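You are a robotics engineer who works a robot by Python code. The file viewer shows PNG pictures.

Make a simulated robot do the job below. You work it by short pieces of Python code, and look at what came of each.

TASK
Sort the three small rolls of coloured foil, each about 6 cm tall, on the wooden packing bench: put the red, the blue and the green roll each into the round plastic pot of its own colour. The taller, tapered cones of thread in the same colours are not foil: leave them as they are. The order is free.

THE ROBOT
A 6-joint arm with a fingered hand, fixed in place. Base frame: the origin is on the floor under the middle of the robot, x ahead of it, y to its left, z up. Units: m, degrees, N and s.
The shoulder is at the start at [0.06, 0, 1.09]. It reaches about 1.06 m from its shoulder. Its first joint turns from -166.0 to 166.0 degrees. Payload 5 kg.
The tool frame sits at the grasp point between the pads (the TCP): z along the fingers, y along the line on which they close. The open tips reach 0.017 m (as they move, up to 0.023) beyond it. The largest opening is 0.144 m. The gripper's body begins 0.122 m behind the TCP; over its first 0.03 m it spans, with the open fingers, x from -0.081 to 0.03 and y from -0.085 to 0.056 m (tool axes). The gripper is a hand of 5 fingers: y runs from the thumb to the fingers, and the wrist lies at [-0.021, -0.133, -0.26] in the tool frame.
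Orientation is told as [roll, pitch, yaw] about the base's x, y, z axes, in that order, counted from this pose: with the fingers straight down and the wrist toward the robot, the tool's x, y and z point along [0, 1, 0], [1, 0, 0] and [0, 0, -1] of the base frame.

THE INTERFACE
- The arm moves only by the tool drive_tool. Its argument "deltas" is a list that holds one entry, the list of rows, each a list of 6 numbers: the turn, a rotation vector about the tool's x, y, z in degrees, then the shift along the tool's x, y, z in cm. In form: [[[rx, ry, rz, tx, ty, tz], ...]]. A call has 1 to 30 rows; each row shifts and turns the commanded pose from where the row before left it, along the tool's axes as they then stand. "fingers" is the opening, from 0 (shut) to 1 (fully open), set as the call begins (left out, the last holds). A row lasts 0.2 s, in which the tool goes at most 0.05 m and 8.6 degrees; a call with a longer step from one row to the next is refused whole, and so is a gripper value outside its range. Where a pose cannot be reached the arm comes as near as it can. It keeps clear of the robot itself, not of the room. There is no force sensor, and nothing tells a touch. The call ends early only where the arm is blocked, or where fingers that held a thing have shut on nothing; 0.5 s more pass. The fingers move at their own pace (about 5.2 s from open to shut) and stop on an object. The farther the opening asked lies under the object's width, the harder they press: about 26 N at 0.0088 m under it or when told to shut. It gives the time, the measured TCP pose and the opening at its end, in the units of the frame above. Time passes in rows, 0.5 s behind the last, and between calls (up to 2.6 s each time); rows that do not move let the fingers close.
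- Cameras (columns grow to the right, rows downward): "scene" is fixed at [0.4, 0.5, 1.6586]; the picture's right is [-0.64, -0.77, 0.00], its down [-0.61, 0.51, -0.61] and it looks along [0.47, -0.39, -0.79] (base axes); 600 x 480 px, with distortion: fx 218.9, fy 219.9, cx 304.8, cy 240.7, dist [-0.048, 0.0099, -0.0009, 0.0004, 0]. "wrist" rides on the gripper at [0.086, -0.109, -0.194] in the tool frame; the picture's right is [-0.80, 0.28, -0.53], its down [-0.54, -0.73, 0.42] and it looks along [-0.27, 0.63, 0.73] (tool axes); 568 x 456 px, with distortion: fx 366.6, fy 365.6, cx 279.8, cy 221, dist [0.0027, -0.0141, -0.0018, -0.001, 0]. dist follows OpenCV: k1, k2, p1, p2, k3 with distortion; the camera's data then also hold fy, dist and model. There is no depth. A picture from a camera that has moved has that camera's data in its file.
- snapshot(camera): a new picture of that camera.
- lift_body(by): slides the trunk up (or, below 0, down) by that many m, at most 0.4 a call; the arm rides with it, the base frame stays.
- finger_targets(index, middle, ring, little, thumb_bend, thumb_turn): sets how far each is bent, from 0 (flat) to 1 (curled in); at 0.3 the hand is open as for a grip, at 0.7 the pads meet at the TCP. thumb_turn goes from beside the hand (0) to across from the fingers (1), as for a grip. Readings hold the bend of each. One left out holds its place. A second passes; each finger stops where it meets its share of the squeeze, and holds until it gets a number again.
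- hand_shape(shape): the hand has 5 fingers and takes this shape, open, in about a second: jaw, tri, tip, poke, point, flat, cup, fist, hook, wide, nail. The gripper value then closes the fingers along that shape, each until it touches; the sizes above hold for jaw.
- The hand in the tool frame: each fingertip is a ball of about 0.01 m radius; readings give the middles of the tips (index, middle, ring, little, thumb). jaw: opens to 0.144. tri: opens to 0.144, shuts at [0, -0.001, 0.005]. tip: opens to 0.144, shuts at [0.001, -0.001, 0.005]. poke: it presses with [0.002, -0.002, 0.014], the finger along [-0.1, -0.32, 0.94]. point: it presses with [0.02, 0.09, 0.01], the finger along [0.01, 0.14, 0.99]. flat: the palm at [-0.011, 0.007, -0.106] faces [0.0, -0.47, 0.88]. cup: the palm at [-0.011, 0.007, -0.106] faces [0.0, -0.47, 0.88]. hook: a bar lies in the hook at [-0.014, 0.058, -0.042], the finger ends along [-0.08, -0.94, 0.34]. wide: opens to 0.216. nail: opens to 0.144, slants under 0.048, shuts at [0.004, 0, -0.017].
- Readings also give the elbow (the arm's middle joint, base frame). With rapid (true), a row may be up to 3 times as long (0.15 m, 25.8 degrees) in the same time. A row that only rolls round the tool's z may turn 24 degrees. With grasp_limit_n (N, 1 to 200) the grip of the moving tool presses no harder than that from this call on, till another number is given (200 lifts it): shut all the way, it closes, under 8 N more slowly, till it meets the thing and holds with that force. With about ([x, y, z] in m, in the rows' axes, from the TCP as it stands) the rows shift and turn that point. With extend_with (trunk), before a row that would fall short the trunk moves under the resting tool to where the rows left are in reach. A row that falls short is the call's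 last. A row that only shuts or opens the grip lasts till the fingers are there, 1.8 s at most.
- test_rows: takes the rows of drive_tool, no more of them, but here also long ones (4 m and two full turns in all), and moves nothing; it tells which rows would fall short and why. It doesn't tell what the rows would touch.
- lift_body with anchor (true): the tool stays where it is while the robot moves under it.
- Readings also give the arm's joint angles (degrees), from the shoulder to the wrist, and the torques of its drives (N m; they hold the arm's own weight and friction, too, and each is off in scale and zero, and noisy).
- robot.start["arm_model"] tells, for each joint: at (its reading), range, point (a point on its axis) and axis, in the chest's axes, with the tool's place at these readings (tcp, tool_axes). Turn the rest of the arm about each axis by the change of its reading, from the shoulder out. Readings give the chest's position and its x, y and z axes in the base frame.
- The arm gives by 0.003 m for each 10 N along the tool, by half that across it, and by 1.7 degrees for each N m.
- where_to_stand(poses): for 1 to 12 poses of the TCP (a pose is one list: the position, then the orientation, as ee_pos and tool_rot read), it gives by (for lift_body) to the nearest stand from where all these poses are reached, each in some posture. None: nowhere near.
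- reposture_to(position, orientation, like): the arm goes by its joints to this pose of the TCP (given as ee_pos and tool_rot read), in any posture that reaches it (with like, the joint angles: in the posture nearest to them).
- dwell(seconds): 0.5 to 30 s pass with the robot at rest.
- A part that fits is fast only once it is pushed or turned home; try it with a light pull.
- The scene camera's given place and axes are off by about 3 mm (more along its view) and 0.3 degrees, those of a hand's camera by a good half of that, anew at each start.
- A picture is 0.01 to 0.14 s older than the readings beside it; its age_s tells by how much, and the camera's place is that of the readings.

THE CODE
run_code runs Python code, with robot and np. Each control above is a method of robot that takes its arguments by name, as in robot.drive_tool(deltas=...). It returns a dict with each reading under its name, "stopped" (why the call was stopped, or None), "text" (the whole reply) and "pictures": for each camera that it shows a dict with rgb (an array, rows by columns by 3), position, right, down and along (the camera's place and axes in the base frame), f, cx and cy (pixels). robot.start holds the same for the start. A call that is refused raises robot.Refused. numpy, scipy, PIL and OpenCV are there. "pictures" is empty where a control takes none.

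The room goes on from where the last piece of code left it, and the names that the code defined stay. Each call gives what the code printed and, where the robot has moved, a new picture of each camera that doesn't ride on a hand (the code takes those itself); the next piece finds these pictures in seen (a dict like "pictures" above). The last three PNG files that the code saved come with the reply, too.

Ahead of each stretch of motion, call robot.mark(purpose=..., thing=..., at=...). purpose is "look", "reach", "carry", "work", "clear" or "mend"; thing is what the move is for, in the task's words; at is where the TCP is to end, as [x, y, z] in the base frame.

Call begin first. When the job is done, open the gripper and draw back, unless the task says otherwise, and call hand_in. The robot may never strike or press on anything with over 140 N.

Request:
begin()

```text
The code runs in /workdir/runs/start0.
t: 0.0
ee_pos: [0.4366, -0.213, 1.1875]
tool_rot: [0.1, 0.0, 0.0]
width: 0.1435
shape: jaw
bend: [0.3, 0.3, 0.3, 0.3, 0.3, 0.97]
fingertips: [[0.0089, 0.0813, 0.0054], [-0.0164, 0.0825, 0.0059], [-0.0385, 0.0825, 0.0003], [-0.0606, 0.0803, -0.0257], [-0.0003, -0.0834, 0.0027]]
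joint angles: [44.0, -18.4, 0.0, 112.3, 8.7, 71.7, -72.3]
joint torques: [-1.99, -10.05, -0.36, -16.03, 1.47, -0.5, -0.23]
elbow: [0.0048, 0.0515, 1.435]
trunk travel left (down, up): [-0.499, 0.091]
chest position: [-0.0007, 0.0004, 1.089]
chest axes: [[1.0, 0.0, -0.0002], [0.0, 1.0, 0.0], [0.0002, 0.0, 1.0]]
at 0 s; pictures: scene
```

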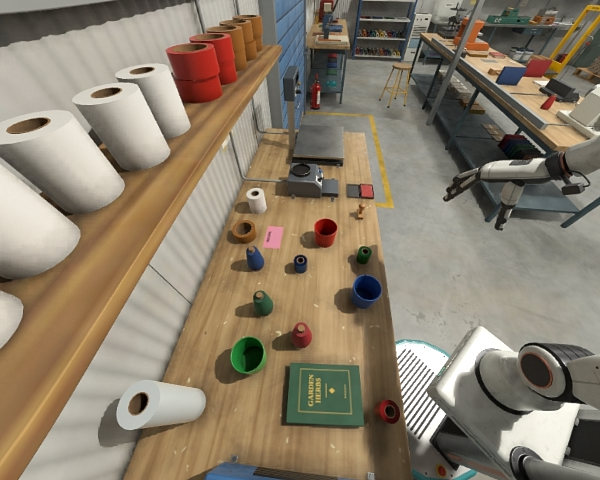

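```python
from PIL import Image
import cv2, json
s=robot.start
for k,v in s.items():
    if k not in('pictures','text'): print(k,v)
p=s['pictures']['scene']
print({k:v for k,v in p.items() if k!='rgb'})
im=Image.fromarray(p['rgb'])
im.crop((200,170,440,450)).resize((1080,1260),Image.LANCZOS).save('a.png')
w=robot.snapshot(camera='wrist')
print({k:v for k,v in w['pictures']['wrist'].items() if k!='rgb'})
Image.fromarray(w['pictures']['wrist']['rgb']).resize((1136,912),Image.LANCZOS).save('w.png')
im.resize((1500,1200),Image.LANCZOS).save('b.png')
```

```text
stopped None
t 0.0
ee_pos [0.4366, -0.213, 1.1875]
tool_rot [0.1, 0.0, 0.0]
width 0.1435
shape jaw
bend [0.3, 0.3, 0.3, 0.3, 0.3, 0.97]
fingertips [[0.0089, 0.0813, 0.0054], [-0.0164, 0.0825, 0.0059], [-0.0385, 0.0825, 0.0003], [-0.0606, 0.0803, -0.0257], [-0.0003, -0.0834, 0.0027]]
joint angles [44.0, -18.4, 0.0, 112.3, 8.7, 71.7, -72.3]
joint torques [-1.99, -10.05, -0.36, -16.03, 1.47, -0.5, -0.23]
elbow [0.0048, 0.0515, 1.435]
trunk travel left (down, up) [-0.499, 0.091]
chest position [-0.0007, 0.0004, 1.089]
chest axes [[1.0, 0.0, -0.0002], [0.0, 1.0, 0.0], [0.0002, 0.0, 1.0]]
arm_model {'at': [44.02, -18.38, 0.0, 112.26, 8.71, 71.68, -72.35], 'range': [[-164.0, 164.0], [-84.0, 118.0], [0.0, 0.0], [2.0, 147.0], [-164.0, 164.0], [-164.0, 164.0], [-172.0, 172.0]], 'point': [[0.0598, 0.0, -0.1714], [0.0598, 0.0, 0.0003], [0.0357, 0.0233, 0.101], [0.0062, 0.0517, 0.3483], [0.1023, -0.0411, 0.3785], [0.3025, -0.2346, 0.3597], [0.3446, -0.2346, 0.3038]], 'axis': [[0.0002, 0.0, -1.0], [0.6949, 0.7191, 0.0001], [0.0, 0.0, 0.0], [0.6949, 0.7191, 0.0001], [0.7175, -0.6933, -0.0674], [0.96, 0.2626, 0.0973], [0.602, -0.0001, -0.7985]], 'slides': [False, False, False, False, False, False, False], 'tcp': [0.4358, -0.2133, 0.0995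], 'tool_axes': [[0.0, 1.0, -0.0001], [1.0, 0.0, 0.0002], [0.0002, -0.0001, -1.0]]}
{'position': array([0.4   , 0.5   , 1.6586]), 'right': array([-0.6393, -0.769 ,  0.    ]), 'down': array([-0.6105,  0.5075, -0.6081]), 'along': array([ 0.4676, -0.3887, -0.7939]), 'f': 218.9, 'cx': 304.8, 'cy': 240.7, 'fy': 219.9, 'dist': array([-0.048 ,  0.0099, -0.0009,  0.0004,  0.    ]), 'model': 'radial', 'age_s': 0.023}
{'position': array([ 0.3263, -0.1262,  1.3826]), 'right': array([ 0.2844, -0.7965,  0.5334]), 'down': array([-0.7259, -0.5424, -0.4229]), 'along': array([ 0.6263, -0.267 , -0.7325]), 'f': 366.6, 'cx': 279.8, 'cy': 221.0, 'fy': 365.6, 'dist': array([ 0.0027, -0.0141, -0.0018, -0.001 ,  0.    ]), 'model': 'radial', 'age_s': 0.041}
at 0 s; pictures: a.png, w.png, b.png
```

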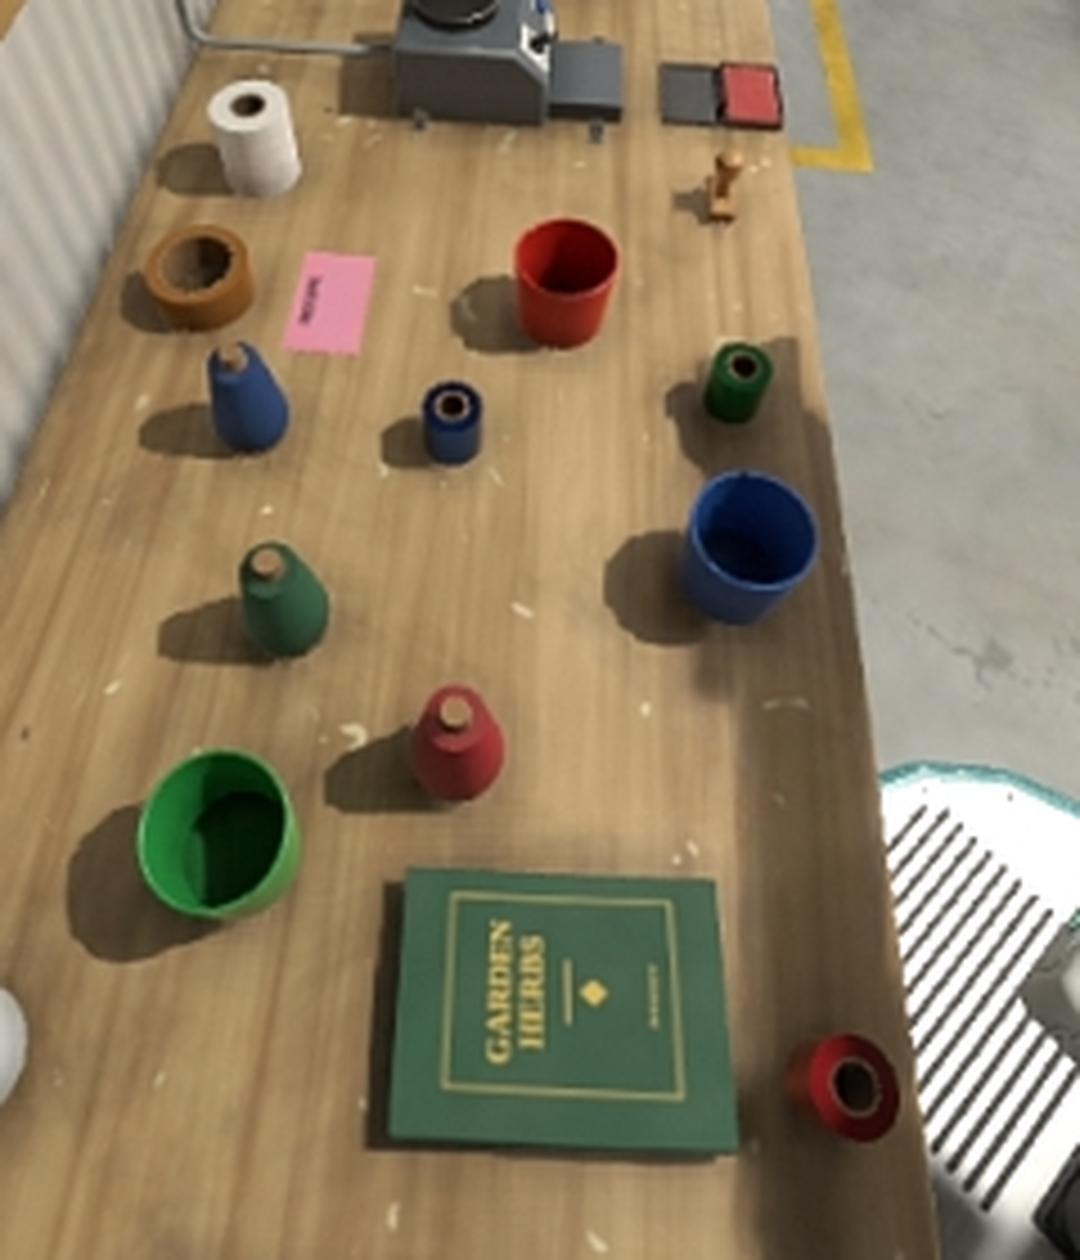

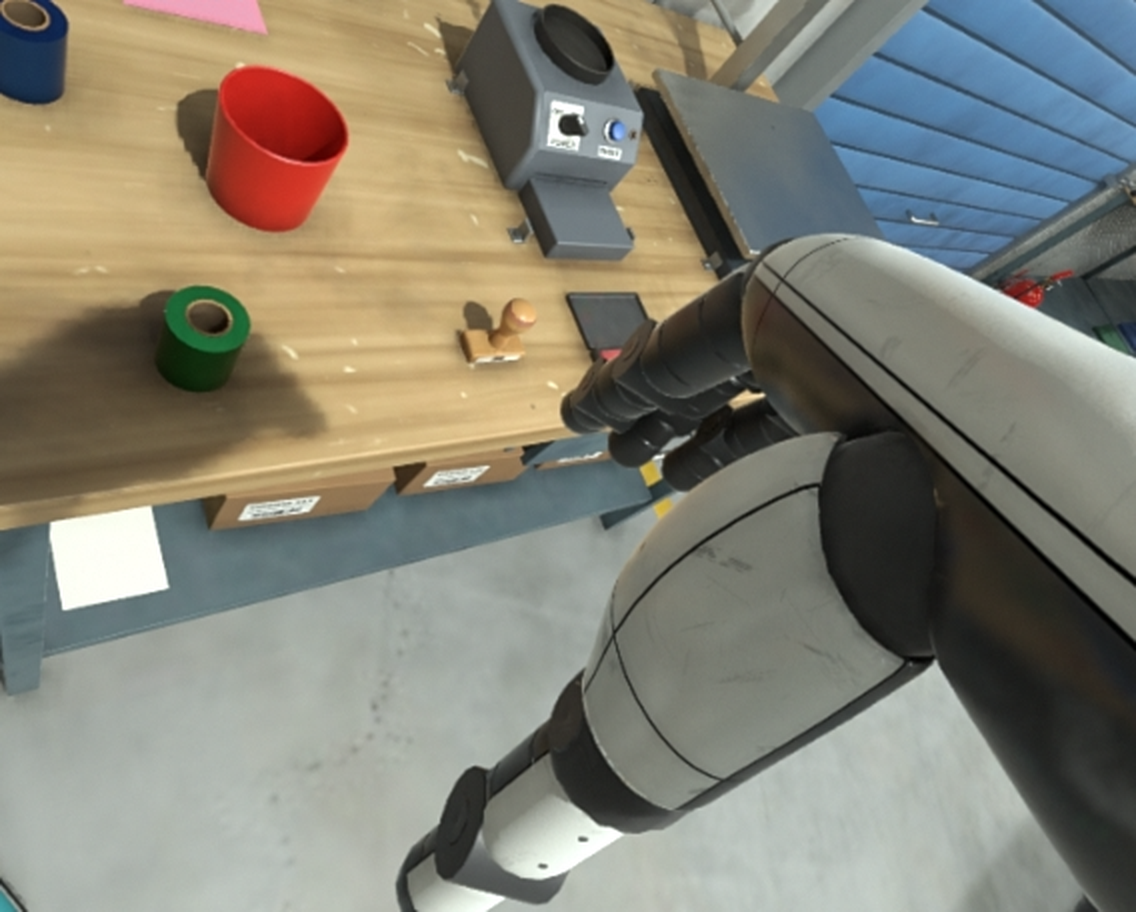

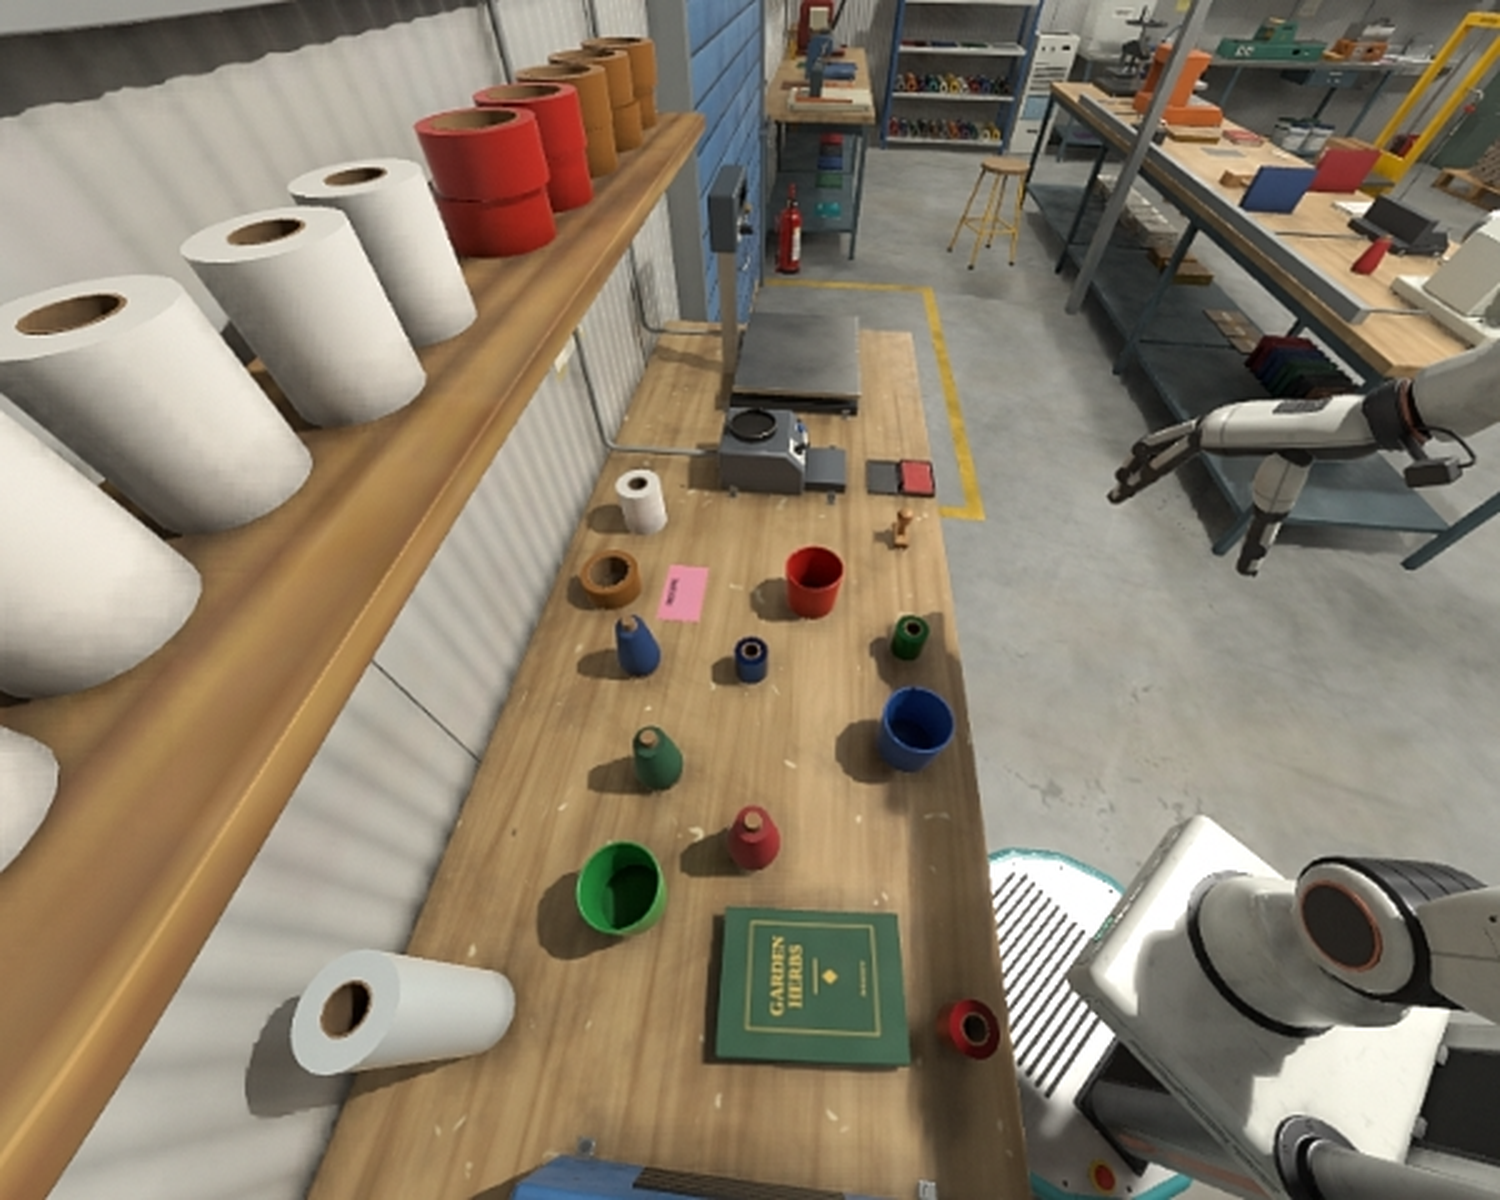

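```python
S0=s['pictures']['scene']; W0=w['pictures']['wrist']
def KD(c): return np.array([[c['f'],0,c['cx']],[0,c['fy'],c['cy']],[0,0,1.]]),np.array(c['dist'],float)
def Rc(c): return np.array([c['right'],c['down'],c['along']],float)
def ray(c,uv):
    K,D=KD(c)
    n=cv2.undistortPointsIter(np.array([[uv]],float),K,D,None,None,(3,100,1e-9))[0,0]
    d=Rc(c).T@np.array([n[0],n[1],1]); return np.array(c['position'],float),d/np.linalg.norm(d)
def proj(c,P):
    K,D=KD(c); P=np.atleast_2d(P).astype(float)
    q=(P-c['position'])@Rc(c).T
    return cv2.projectPoints(q,np.zeros(3),np.zeros(3),K,D)[0][:,0]
def onz(c,uv,z):
    o,d=ray(c,uv); return o+d*(z-o[2])/d[2]
def tri(obs):
    A=np.zeros((3,3));b=np.zeros(3);rs=[]
    for c,uv in obs:
        o,d=ray(c,uv);M=np.eye(3)-np.outer(d,d);A+=M;b+=M@o;rs.append((o,M))
    P=np.linalg.solve(A,b); return P.round(4),[round(float(np.linalg.norm(M@(P-o))),4) for o,M in rs]
sc=lambda X,Y:(200+(X+.5)/4.5-.5,170+(Y+.5)/4.5-.5)
wc=lambda X,Y:((X+.5)/2-.5,(Y+.5)/2-.5)
for n,a,b in [('green top',(743,366),(208,317)),('blue top',(452,405),(25,14)),('redpot rim',(566,256),(283,114)),('stamp',(731,162),(520,313)),('card',(376,257),(267,33)),('pad',(660,124),(567,294)),('pad2',(660,64),(637,293))]:
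    print(n,tri([(S0,sc(*a)),(W0,wc(*b))]))
def crop(c,box,k,name=None):
    im=Image.fromarray(c['rgb']).crop(box); im=im.resize((im.width*k,im.height*k),Image.BICUBIC)
    if name: im.save(name)
    return im
crop(S0,(285,210,395,320),10,'a.png'); crop(S0,(220,320,410,435),7,'b.png'); crop(W0,(0,0,200,210),5,'w.png')
```

```text
green top (array([ 0.6383, -0.0204,  0.9163]), [0.0006, 0.0006])
blue top (array([0.7761, 0.2121, 0.9166]), [0.0, 0.0])
redpot rim (array([0.8204, 0.0352, 0.9477]), [0.0005, 0.0005])
stamp (array([ 0.8211, -0.2114,  0.9219]), [0.0007, 0.0007])
card (array([1.0032, 0.1348, 0.8595]), [0.0004, 0.0004])
pad (array([ 0.9591, -0.2596,  0.8568]), [0.0023, 0.0023])
pad2 (array([ 1.0331, -0.3365,  0.8624]), [0.0014, 0.0014])
at 0 s; pictures: a.png, b.png, w.png
```

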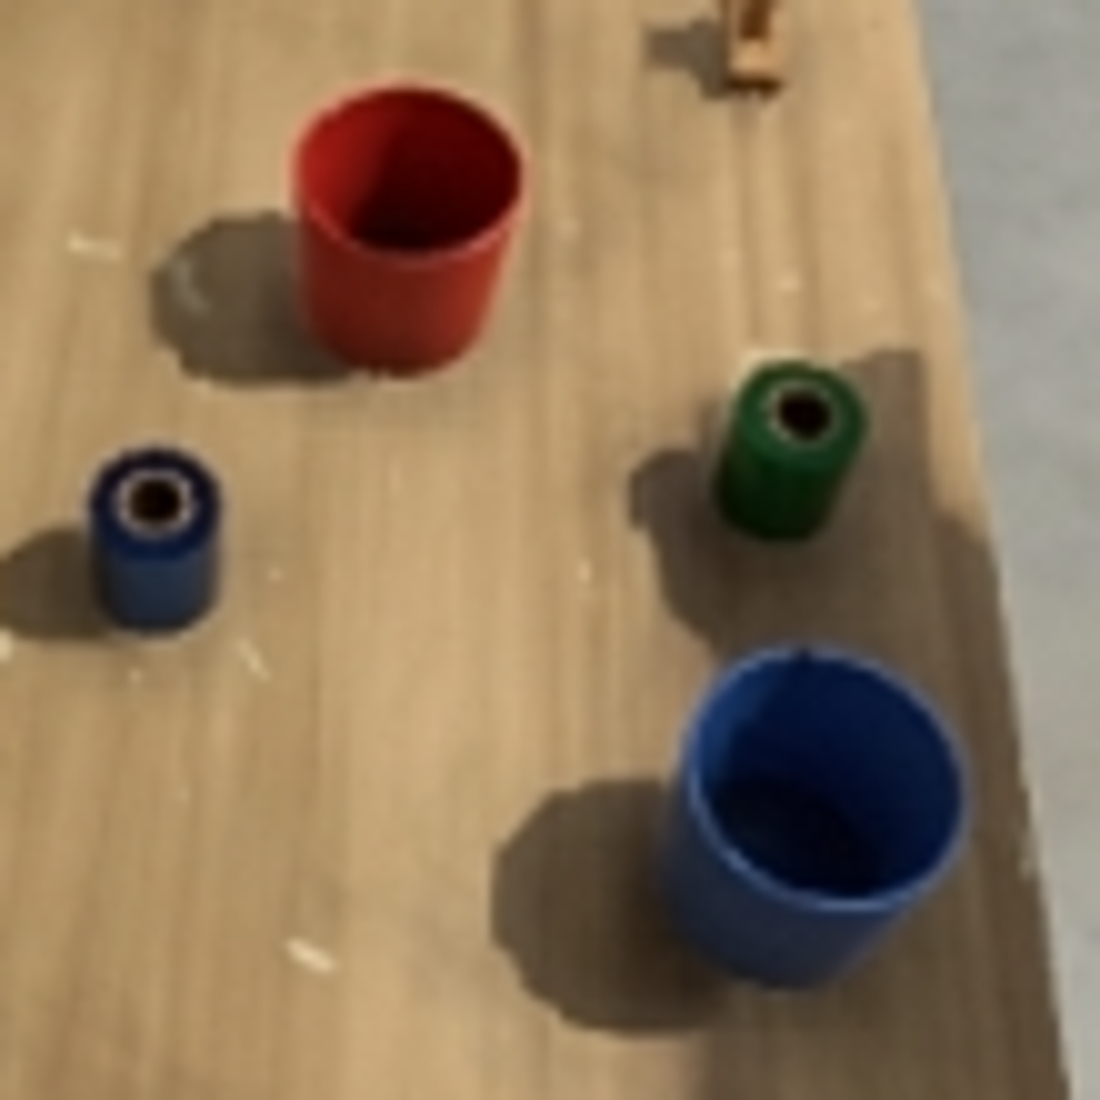

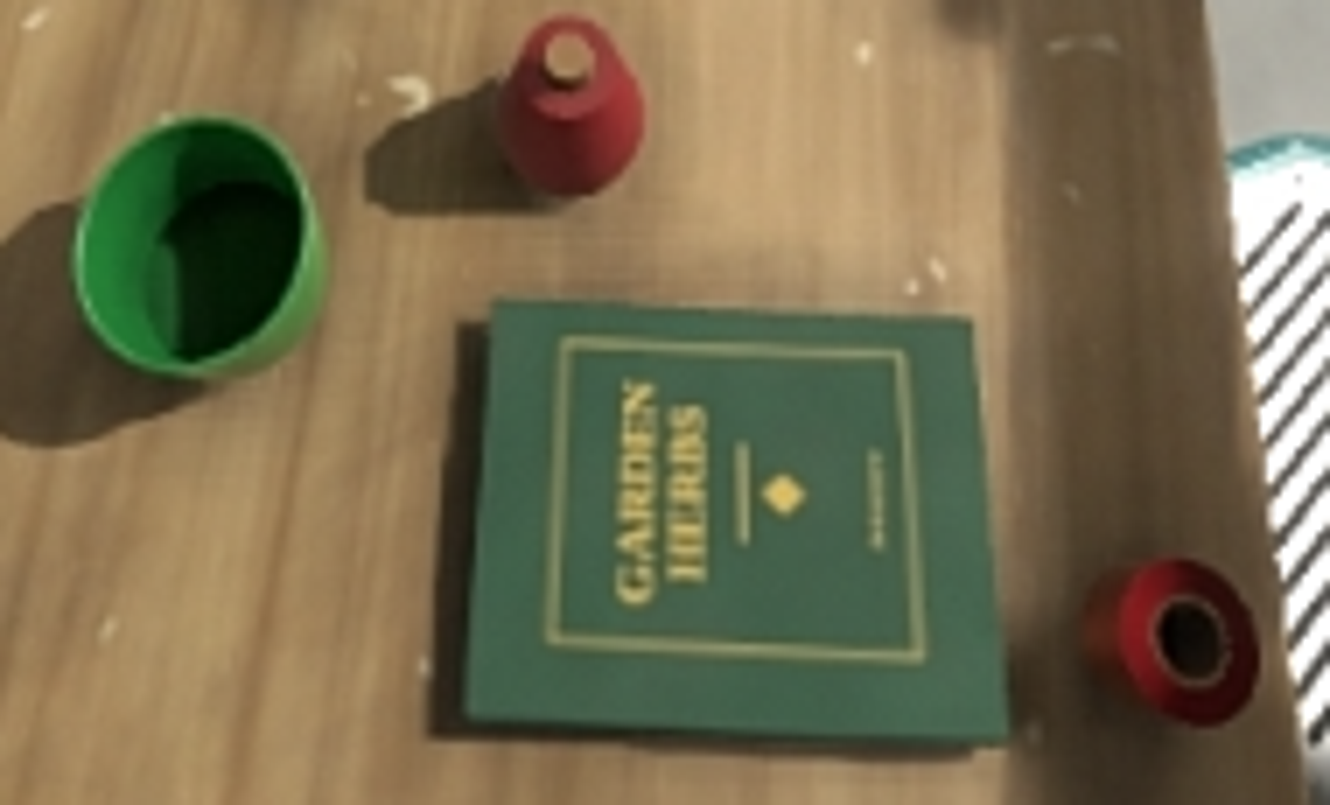

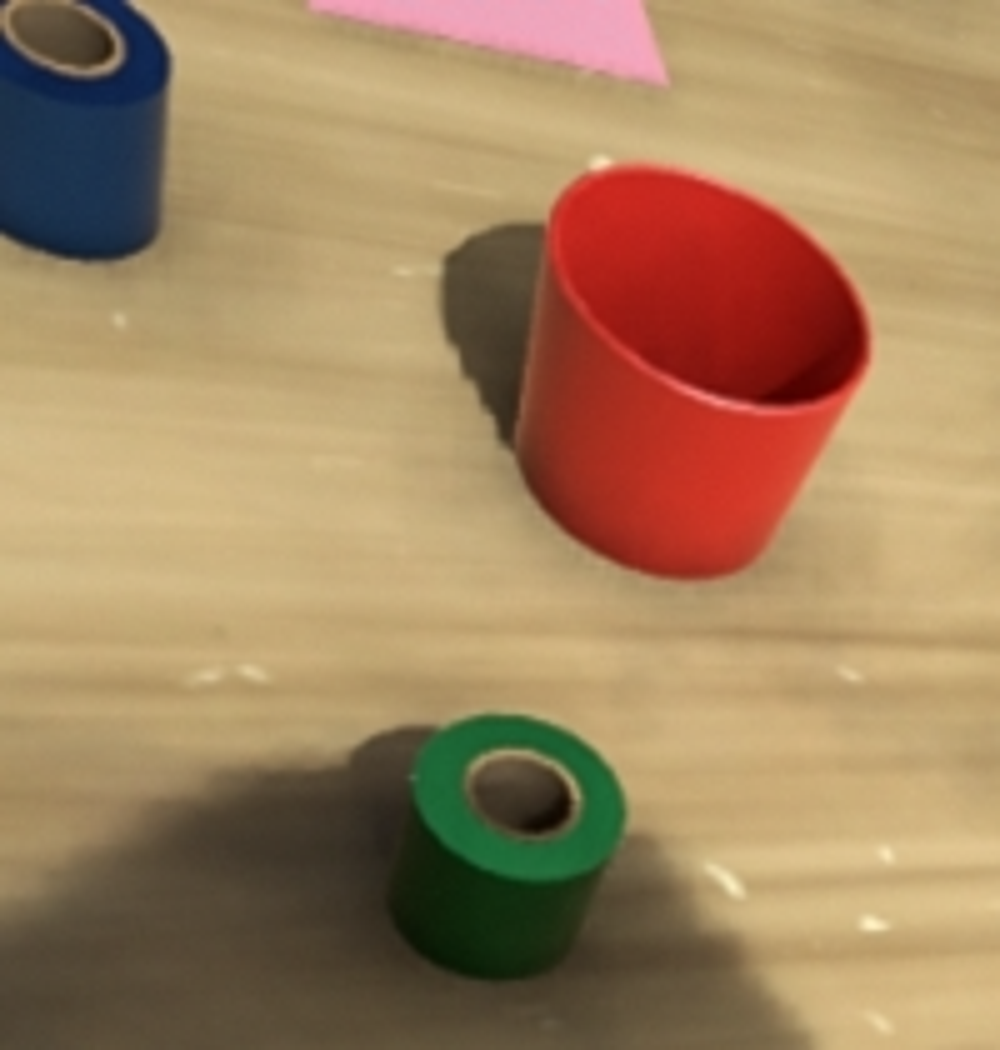

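```python
from scipy.optimize import least_squares
def un(box,k): return lambda X,Y:(box[0]+(X+.5)/k-.5,box[1]+(Y+.5)/k-.5)
A=un((285,210),10);B=un((220,320),7);Wc=un((0,0),5)
def fit(c,pts,z):
    P=np.array([onz(c,p,z)[:2] for p in pts])
    r=least_squares(lambda q:np.linalg.norm(P-q[:2],axis=1)-q[2],[*P.mean(0),.03])
    return r.x.round(4),np.abs(r.fun).max().round(4)
print('redpot W',fit(W0,[Wc(*p) for p in [(547,225),(580,180),(650,164),(750,192),(835,260),(872,340),(840,400),(770,414),(680,390),(590,320)]],.9477))
print('redpot S',fit(S0,[A(*p) for p in [(292,175),(330,110),(405,84),(490,115),(526,180),(490,245),(410,265),(330,240)]],.9477))
print('redpot base W',fit(W0,[Wc(*p) for p in [(517,460),(545,515),(610,562),(690,579),(750,562)]],.857))
print('green W',fit(W0,[Wc(*p) for p in [(412,775),(440,730),(500,713),(580,740),(626,810),(600,865),(540,882),(460,855)]],.9163))
print('blue S',fit(S0,[A(*p) for p in [(88,503),(110,460),(157,447),(205,465),(223,505),(200,548),(155,560),(108,545)]],.9163))
print('green S',fit(S0,[A(*p) for p in [(735,405),(755,370),(795,360),(845,378),(866,420),(845,460)]],.9163))
print('bluepot',fit(S0,[A(*p) for p in [(684,750),(720,675),(800,646),(900,685),(967,795),(935,880),(850,912),(740,865)]],.9477))
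print('bluepot base',fit(S0,[A(*p) for p in [(662,890),(700,955),(780,990),(850,968)]],.857))
print('greenpot',fit(S0,[B(*p) for p in [(73,260),(110,165),(210,113),(280,145),(311,220),(275,325),(180,379),(100,340)]],.9477))
print('red roll',fit(S0,[B(*p) for p in [(1120,625),(1140,575),(1180,559),(1235,590),(1260,650),(1240,708),(1198,725),(1145,695)]],.9163), onz(S0,B(1193,640),.9163))
for n,p in [('blue cone',(232,355)),('green cone',(266,563)),('red cone',(455,712))]:
    print(n,[onz(S0,sc(*p),z).round(3) for z in(.94,.95,.96,.97)])
print('red cone base',fit(S0,[B(*p) for p in [(498,120),(520,175),(570,197),(625,172),(645,120)]],.862))
print('book',[onz(S0,B(*p),.885).round(3) for p in [(494,300),(972,318),(1008,742),(465,718)]])
b25=un((0,0),2.5)
print('edge',[onz(S0,b25(*p),.857).round(3) for p in [(912,335),(962,650),(1026,1190)]])
print('back',[onz(S0,b25(*p),.857).round(3) for p in [(660,335),(480,760),(310,1195)]])
print('white',onz(S0,b25(478,1005),.857),[onz(S0,b25(346,1010),z).round(3) for z in(1.05,1.1,1.15)])
print('shelf',[[onz(S0,b25(*p),z).round(3) for p in [(703,118),(400,550),(0,1130)]] for z in (1.3,1.4)])
```

```text
redpot W (array([0.8218, 0.033 , 0.05  ]), np.float64(0.0009))
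redpot S (array([0.8192, 0.0359, 0.0506]), np.float64(0.0016))
redpot base W (array([0.8203, 0.0334, 0.0431]), np.float64(0.0004))
green W (array([ 0.6384, -0.0214,  0.0272]), np.float64(0.0005))
blue S (array([0.7754, 0.2125, 0.0271]), np.float64(0.0006))
green S (array([ 0.6383, -0.0204,  0.0271]), np.float64(0.0006))
bluepot (array([0.5198, 0.1139, 0.05  ]), np.float64(0.0016))
bluepot base (array([0.5186, 0.1158, 0.0425]), np.float64(0.0001))
greenpot (array([0.6041, 0.5532, 0.0507]), np.float64(0.0012))
red roll (array([0.2392, 0.3324, 0.0267]), np.float64(0.0005)) [0.23830293 0.33138146 0.9163    ]
blue cone [array([0.931, 0.34 , 0.94 ]), array([0.924, 0.342, 0.95 ]), array([0.917, 0.344, 0.96 ]), array([0.909, 0.347, 0.97 ])]
green cone [array([0.744, 0.424, 0.94 ]), array([0.739, 0.425, 0.95 ]), array([0.734, 0.426, 0.96 ]), array([0.73 , 0.427, 0.97 ])]
red cone [array([0.563, 0.381, 0.94 ]), array([0.561, 0.383, 0.95 ]), array([0.559, 0.385, 0.96 ]), array([0.556, 0.386, 0.97 ])]
red cone base (array([0.5575, 0.3853, 0.0363]), np.float64(0.0001))
book [array([0.514, 0.465, 0.885]), array([0.371, 0.305, 0.885]), array([0.259, 0.407, 0.885]), array([0.402, 0.566, 0.885])]
edge [array([ 1.36 , -0.881,  0.857]), array([ 0.571, -0.093,  0.857]), array([0.105, 0.389, 0.857])]
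back [array([ 1.842, -0.298,  0.857]), array([0.916, 0.635, 0.857]), array([0.577, 0.968, 0.857])]
white [0.62251406 0.76324665 0.857     ] [array([0.642, 0.798, 1.05 ]), array([0.622, 0.774, 1.1  ]), array([0.602, 0.749, 1.15 ])]
shelf [[array([ 2.031, -0.636,  1.3  ]), array([0.868, 0.54 , 1.3  ]), array([0.6  , 0.821, 1.3  ])], [array([ 1.576, -0.319,  1.4  ]), array([0.738, 0.529, 1.4  ]), array([0.544, 0.731, 1.4  ])]]
at 0 s; pictures: none, as the robot has not moved
```

```python
from scipy.spatial.transform import Rotation as Ro, Slerp
R0=np.array([[0,1,0],[1,0,0],[0,0,-1.]]).T
def Rt(rpy): return Ro.from_euler('xyz',rpy,degrees=True).as_matrix()@R0
ZB=.857
roll={'green':np.array([.6384,-.021]),'blue':np.array([.776,.212]),'red':np.array([.239,.332])}
pot={'red':np.array([.8208,.034]),'blue':np.array([.5192,.1148]),'green':np.array([.604,.553])}
def rounded(pts,rad):
    pts=[np.array(p,float) for p in pts]; out=[pts[0]]
    for i in range(1,len(pts)-1):
        a,b,c=pts[i-1:i+2]; r=rad[i-1]
        ra,rc=(r if np.ndim(r) else (r,r))
        p=b+(a-b)/np.linalg.norm(a-b)*ra; q=b+(c-b)/np.linalg.norm(c-b)*rc
        for t in np.linspace(0,1,30): out.append((1-t)**2*p+2*t*(1-t)*b+t*t*q)
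    out.append(pts[-1]); return np.array(out)
def plan(st,pts,rpy,rad=(),vmax=.04,acc=.012,turn=(0,1)):
    P=rounded([st['ee_pos']]+list(pts),rad)
    L=np.r_[0,np.cumsum(np.linalg.norm(np.diff(P,axis=0),axis=1))]
    Ra,Rb=Rt(st['tool_rot']),Rt(rpy); sl=Slerp([0,1],Ro.from_matrix([Ra,Rb]))
    for n in range(1,60):
        v=np.minimum(vmax,acc*np.minimum(np.arange(1,n+1),np.arange(n,0,-1)))
        if v.sum()<L[-1]: continue
        u=np.r_[0,np.cumsum(v)]/v.sum()
        Q=np.stack([np.interp(u*L[-1],L,P[:,k]) for k in range(3)],1)
        t=np.clip((u-turn[0])/(turn[1]-turn[0]),0,1); t=.5*t+.5*(3*t*t-2*t**3)
        Rs=sl(np.clip(t,0,1)).as_matrix()
        rows=[[*Ro.from_matrix(Rs[i].T@Rs[i+1]).as_rotvec(degrees=True),*(Rs[i].T@(Q[i+1]-Q[i])*100)] for i in range(n)]
        if max(np.linalg.norm(r[:3]) for r in rows)<8: break
    return [[round(float(x),4) for x in r] for r in rows],Q
def show(r):
    for k in('stopped','t','ee_pos','tool_rot','width','bend','fingertips','joint angles','joint torques','elbow','chest position'): print(k,r.get(k))
for name,ps in [('g',[[*roll['green'],.915,0,0,0],[*pot['green'],.96,0,0,40],[*pot['green'],1.07,0,0,40]]),
  ('r0',[[*roll['red'],.915,0,0,0],[*roll['red'],1.07,0,0,0]]),('r20',[[*roll['red'],.915,0,0,20],[*roll['red'],1.07,0,0,20]]),('r40',[[*roll['red'],.915,0,0,40]]),
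  ('rp',[[*pot['red'],.96,0,0,0],[*pot['red'],1.07,0,0,0]]),('b',[[*roll['blue'],.915,0,0,10],[*pot['blue'],.96,0,0,10]])]:
    print(name,robot.where_to_stand(poses=[[float(x) for x in p] for p in ps])['text'])
rows,Q=plan(s,[[*roll['green'],1.06],[*roll['green'],.975]],[0,0,0],rad=[(.15,.07)])
print(len(rows),robot.test_rows(deltas=[rows])['text'])
```

```text
g by: 0.0
r0 by: 0.0
r20 by: -0.1
r40 by: -0.1
rp by: 0.0
b by: 0.0
12 every row is in reach
fingertips at the last pose, as now bent (base frame): [[0.719, -0.013, 0.971], [0.72, -0.038, 0.97], [0.721, -0.061, 0.976], [0.718, -0.083, 1.002], [0.555, -0.022, 0.973]]
at 0 s; pictures: scene
```

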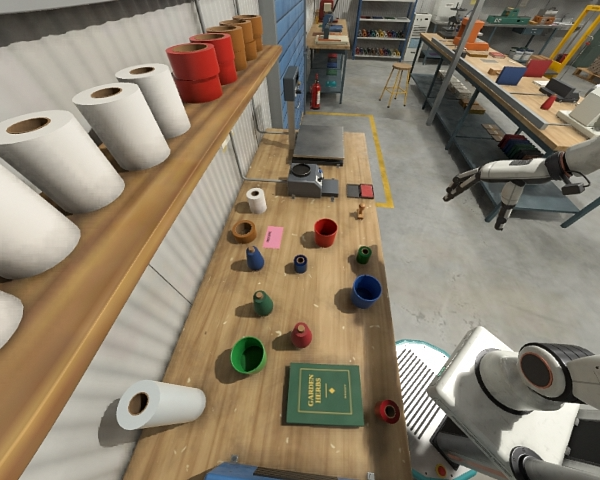

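```python
def tcp_for(xy,z,rpy,off=(-.003,0)):
    R=Rt(rpy); p=np.array([*xy,z])-R[:,0]*off[0]-R[:,1]*off[1]; p[2]=z; return [float(x) for x in p]
def circ(xy,z,r): 
    a=np.linspace(0,2*np.pi,48); return np.c_[xy[0]+r*np.cos(a),xy[1]+r*np.sin(a),np.full(48,z)]
def overlay(c,circles,name,k=2,pts=()):
    im=np.array(Image.fromarray(c['rgb']).resize((c['rgb'].shape[1]*k,c['rgb'].shape[0]*k),Image.BICUBIC))
    for C in circles:
        for u in proj(c,C): cv2.circle(im,tuple(int(round(x)) for x in (u+.5)*k-.5),1,(255,255,0),-1)
    for P in pts:
        u=proj(c,P)[0]; cv2.circle(im,tuple(int(round(x)) for x in (u+.5)*k-.5),3,(0,255,255),-1)
    Image.fromarray(im).save(name)
def tips(r): return np.array(r['ee_pos'])+np.array(r['fingertips'])@Rt(r['tool_rot']).T
def wsnap(): return robot.snapshot(camera='wrist')['pictures']['wrist']
g=tcp_for(roll['green'],.912,[0,0,0])
robot.mark(purpose='reach',thing='green roll of foil',at=g)
r=robot.hand_shape(shape='tri')
rows,Q=plan(r,[[*g[:2],1.06],[*g[:2],.97]],[0,0,0],rad=[(.15,.07)])
r=robot.drive_tool(deltas=[rows],fingers=.6); show(r)
W1=wsnap(); overlay(W1,[circ(roll['green'],.9163,.027),circ(roll['green'],ZB,.027)],'w.png',pts=tips(r))
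```

```text
stopped None
t 4.3
ee_pos [0.6398, -0.0188, 0.9731]
tool_rot [0.1, 0.0, 0.0]
width 0.0873
bend [0.46, 0.46, 0.95, 0.96, 0.45, 0.99]
fingertips [[0.012, 0.0525, 0.0058], [-0.0131, 0.0546, 0.0056], [-0.0354, -0.0098, -0.0774], [-0.0511, -0.0107, -0.0877], [0.0001, -0.0554, 0.0053]]
joint angles [5.2, 7.8, 0.0, 117.0, 4.5, 21.5, -19.0]
joint torques [-1.69, -20.81, -0.46, -14.48, -0.03, -1.88, -0.26]
elbow [0.1473, -0.0091, 1.4307]
chest position [-0.0, -0.0002, 1.0891]
at 4 s; pictures: scene, w.png
```

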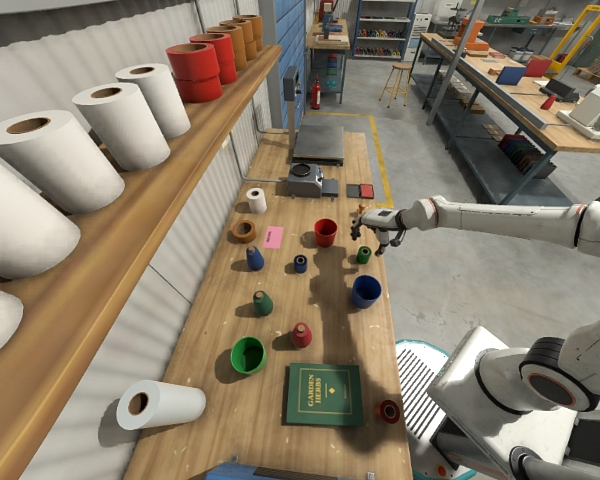

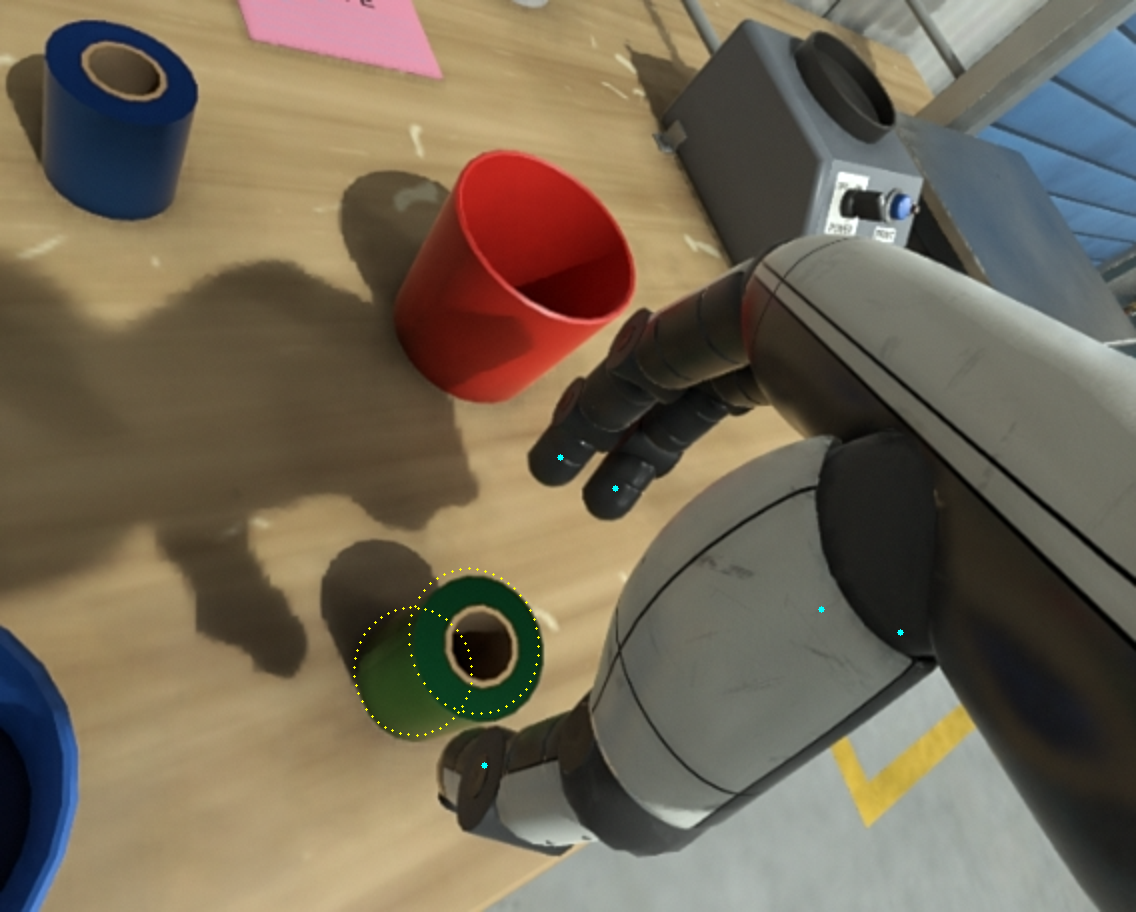

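```python
print(W1['position'], np.array(r['ee_pos'])+Rt(r['tool_rot'])@np.array([.086,-.109,-.194]))
print('green',tri([(S0,A(803,412)),(W0,Wc(523,794)),(W1,wc(481,646))]),onz(W1,wc(481,646),.9163))
print('green W1',fit(W1,[wc(*p) for p in [(412,640),(432,594),(475,576),(520,595),(544,655),(525,705),(485,721),(435,697)]],.9163))
print('blue',tri([(S0,A(156,499)),(W0,Wc(63,35)),(W1,wc(124,70))]),onz(W1,wc(124,70),.9163))
for z in (.942,.9477,.952): print('redpot W1',z,fit(W1,[wc(*p) for p in [(454,195),(472,160),(505,150),(570,175),(620,230),(635,280),(615,316),(580,324),(520,300),(472,245)]],z))
```

```text
[0.5286 0.0678 1.1658] [0.5308     0.06686128 1.1672498 ]
green (array([ 0.6373, -0.0219,  0.9174]), [0.0013, 0.001, 0.002]) [ 0.63649109 -0.02376679  0.9163    ]
green W1 (array([ 0.6369, -0.024 ,  0.0272]), np.float64(0.0007))
blue (array([0.7758, 0.2116, 0.9168]), [0.0005, 0.0004, 0.0006]) [0.77562533 0.21147262 0.9163    ]
redpot W1 0.942 (array([0.8281, 0.03  , 0.0515]), np.float64(0.001))
redpot W1 0.9477 (array([0.8205, 0.031 , 0.0502]), np.float64(0.0009))
redpot W1 0.952 (array([0.8147, 0.0317, 0.0492]), np.float64(0.0009))
at 4 s; pictures: none, as the robot has not moved
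```

```python
roll['green']=np.array([.637,-.023]); pot['red']=np.array([.8205,.0325]); roll['blue']=np.array([.7757,.2115])
cur={'ee_pos':[.638,-.0182,.9715],'tool_rot':[0,0,0]}
def go(pts,rpy,rad=(),hold=0,kw=None,**k):
    global cur
    rows,Q=plan(cur,pts,rpy,rad,**k); rows+=[[0]*6]*hold
    t=robot.test_rows(deltas=[rows])['text']
    if not t.startswith('every row'): raise RuntimeError(t)
    r=robot.drive_tool(deltas=[rows],**(kw or {})); show(r)
    e=np.array(r['ee_pos'])-Q[-1]; print('rows',len(rows),'err',e.round(4))
    cur={'ee_pos':list(Q[-1]),'tool_rot':list(rpy)}
    if r['stopped'] or np.linalg.norm(e)>.006:
        cur={'ee_pos':r['ee_pos'],'tool_rot':r['tool_rot']}; raise RuntimeError(r['text'])
    return r
g=tcp_for(roll['green'],.9095,[0,0,0],off=(0,-.001))
r=go([g],[0,0,0],acc=.01)
r=robot.drive_tool(deltas=[[[0]*6]],fingers=0,grasp_limit_n=15); show(r)
W2=wsnap(); print(W2['position']); overlay(W2,[circ(roll['green'],.9163,.027)],'w.png',pts=tips(r))
```

```text
stopped None
t 5.7
ee_pos [0.6388, -0.0229, 0.909]
tool_rot [0.1, 0.1, 0.0]
width 0.0873
bend [0.46, 0.46, 0.95, 0.96, 0.45, 0.99]
fingertips [[0.012, 0.0525, 0.0058], [-0.0131, 0.0546, 0.0056], [-0.0354, -0.0098, -0.0774], [-0.0511, -0.0107, -0.0877], [0.0001, -0.0554, 0.0053]]
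joint angles [5.8, 13.7, 0.0, 119.9, 17.2, 11.8, -27.4]
joint torques [-2.42, -21.72, -0.4, -13.63, -0.2, -1.69, -0.17]
elbow [0.1817, -0.0118, 1.4226]
chest position [0.0002, -0.0002, 1.0891]
rows 5 err [ 0.0008  0.0001 -0.0005]
stopped None
t 9.1
ee_pos [0.6391, -0.0234, 0.9091]
tool_rot [0.1, 0.1, 0.0]
width 0.0
bend [0.71, 0.71, 0.96, 0.97, 0.7, 1.0]
fingertips [[0.0127, 0.0054, 0.0048], [-0.0125, 0.006, 0.0051], [-0.0346, -0.0096, -0.0802], [-0.0514, -0.011, -0.0888], [-0.0003, -0.0076, 0.0049]]
joint angles [5.9, 13.7, 0.0, 119.9, 17.4, 11.7, -27.6]
joint torques [-2.13, -21.92, -0.42, -13.46, -0.13, -1.68, -0.2]
elbow [0.1817, -0.0118, 1.4226]
chest position [0.0002, -0.0002, 1.0891]
[0.5284 0.0624 1.1023]
at 9 s; pictures: scene, w.png
```

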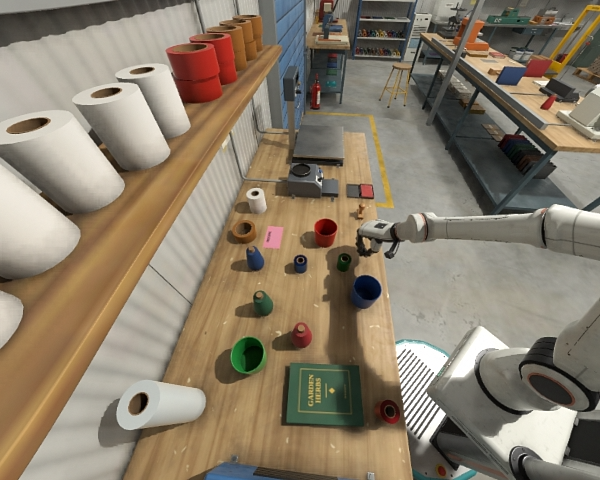

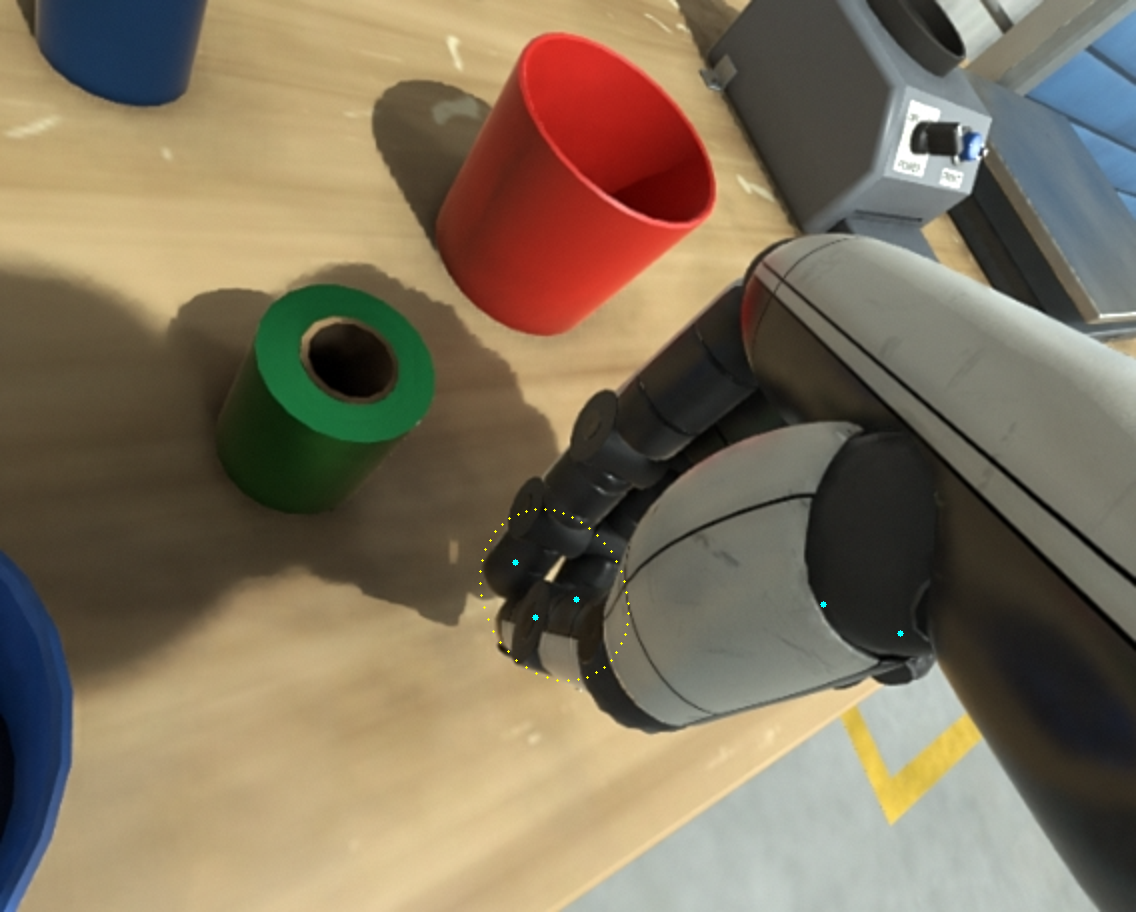

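```python
print(r['text'])
S2=seen['scene']
crop(S2,(320,205,410,285),12,'a.png'); crop(W2,(90,120,330,370),5,'w.png'); crop(W1,(160,170,350,440),5,'b.png')
for z in (.912,.9163,.92): print('green W2',fit(W2,[wc(*p) for p in [(254,345),(275,300),(325,284),(385,305),(425,345),(435,385),(415,428),(365,443),(305,425),(268,388)]],z))
print('base',fit(W2,[wc(*p) for p in [(216,440),(228,475),(260,502),(300,513),(335,505)]],ZB))
```

```text
t: 9.1
ee_pos: [0.6391, -0.0234, 0.9091]
tool_rot: [0.1, 0.1, 0.0]
width: 0.0
shape: tri
bend: [0.71, 0.71, 0.96, 0.97, 0.7, 1.0]
fingertips: [[0.0127, 0.0054, 0.0048], [-0.0125, 0.006, 0.0051], [-0.0346, -0.0096, -0.0802], [-0.0514, -0.011, -0.0888], [-0.0003, -0.0076, 0.0049]]
joint angles: [5.9, 13.7, 0.0, 119.9, 17.4, 11.7, -27.6]
joint torques: [-2.13, -21.92, -0.42, -13.46, -0.13, -1.68, -0.2]
elbow: [0.1817, -0.0118, 1.4226]
joints allow a turn about the tool's z of: [0.0, 0.0]
trunk travel left (down, up): [-0.499, 0.091]
chest position: [0.0002, -0.0002, 1.0891]
chest axes: [[1.0, 0.0, -0.001], [0.0, 1.0, -0.0003], [0.001, 0.0003, 1.0]]
green W2 (array([0.6705, 0.0667, 0.0281]), np.float64(0.0007))
green W2 (array([0.6673, 0.0666, 0.0274]), np.float64(0.0007))
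green W2 (array([0.6645, 0.0665, 0.0269]), np.float64(0.0007))
base (array([0.6671, 0.0669, 0.0267]), np.float64(0.0002))
at 9 s; pictures: a.png, w.png, b.png
```

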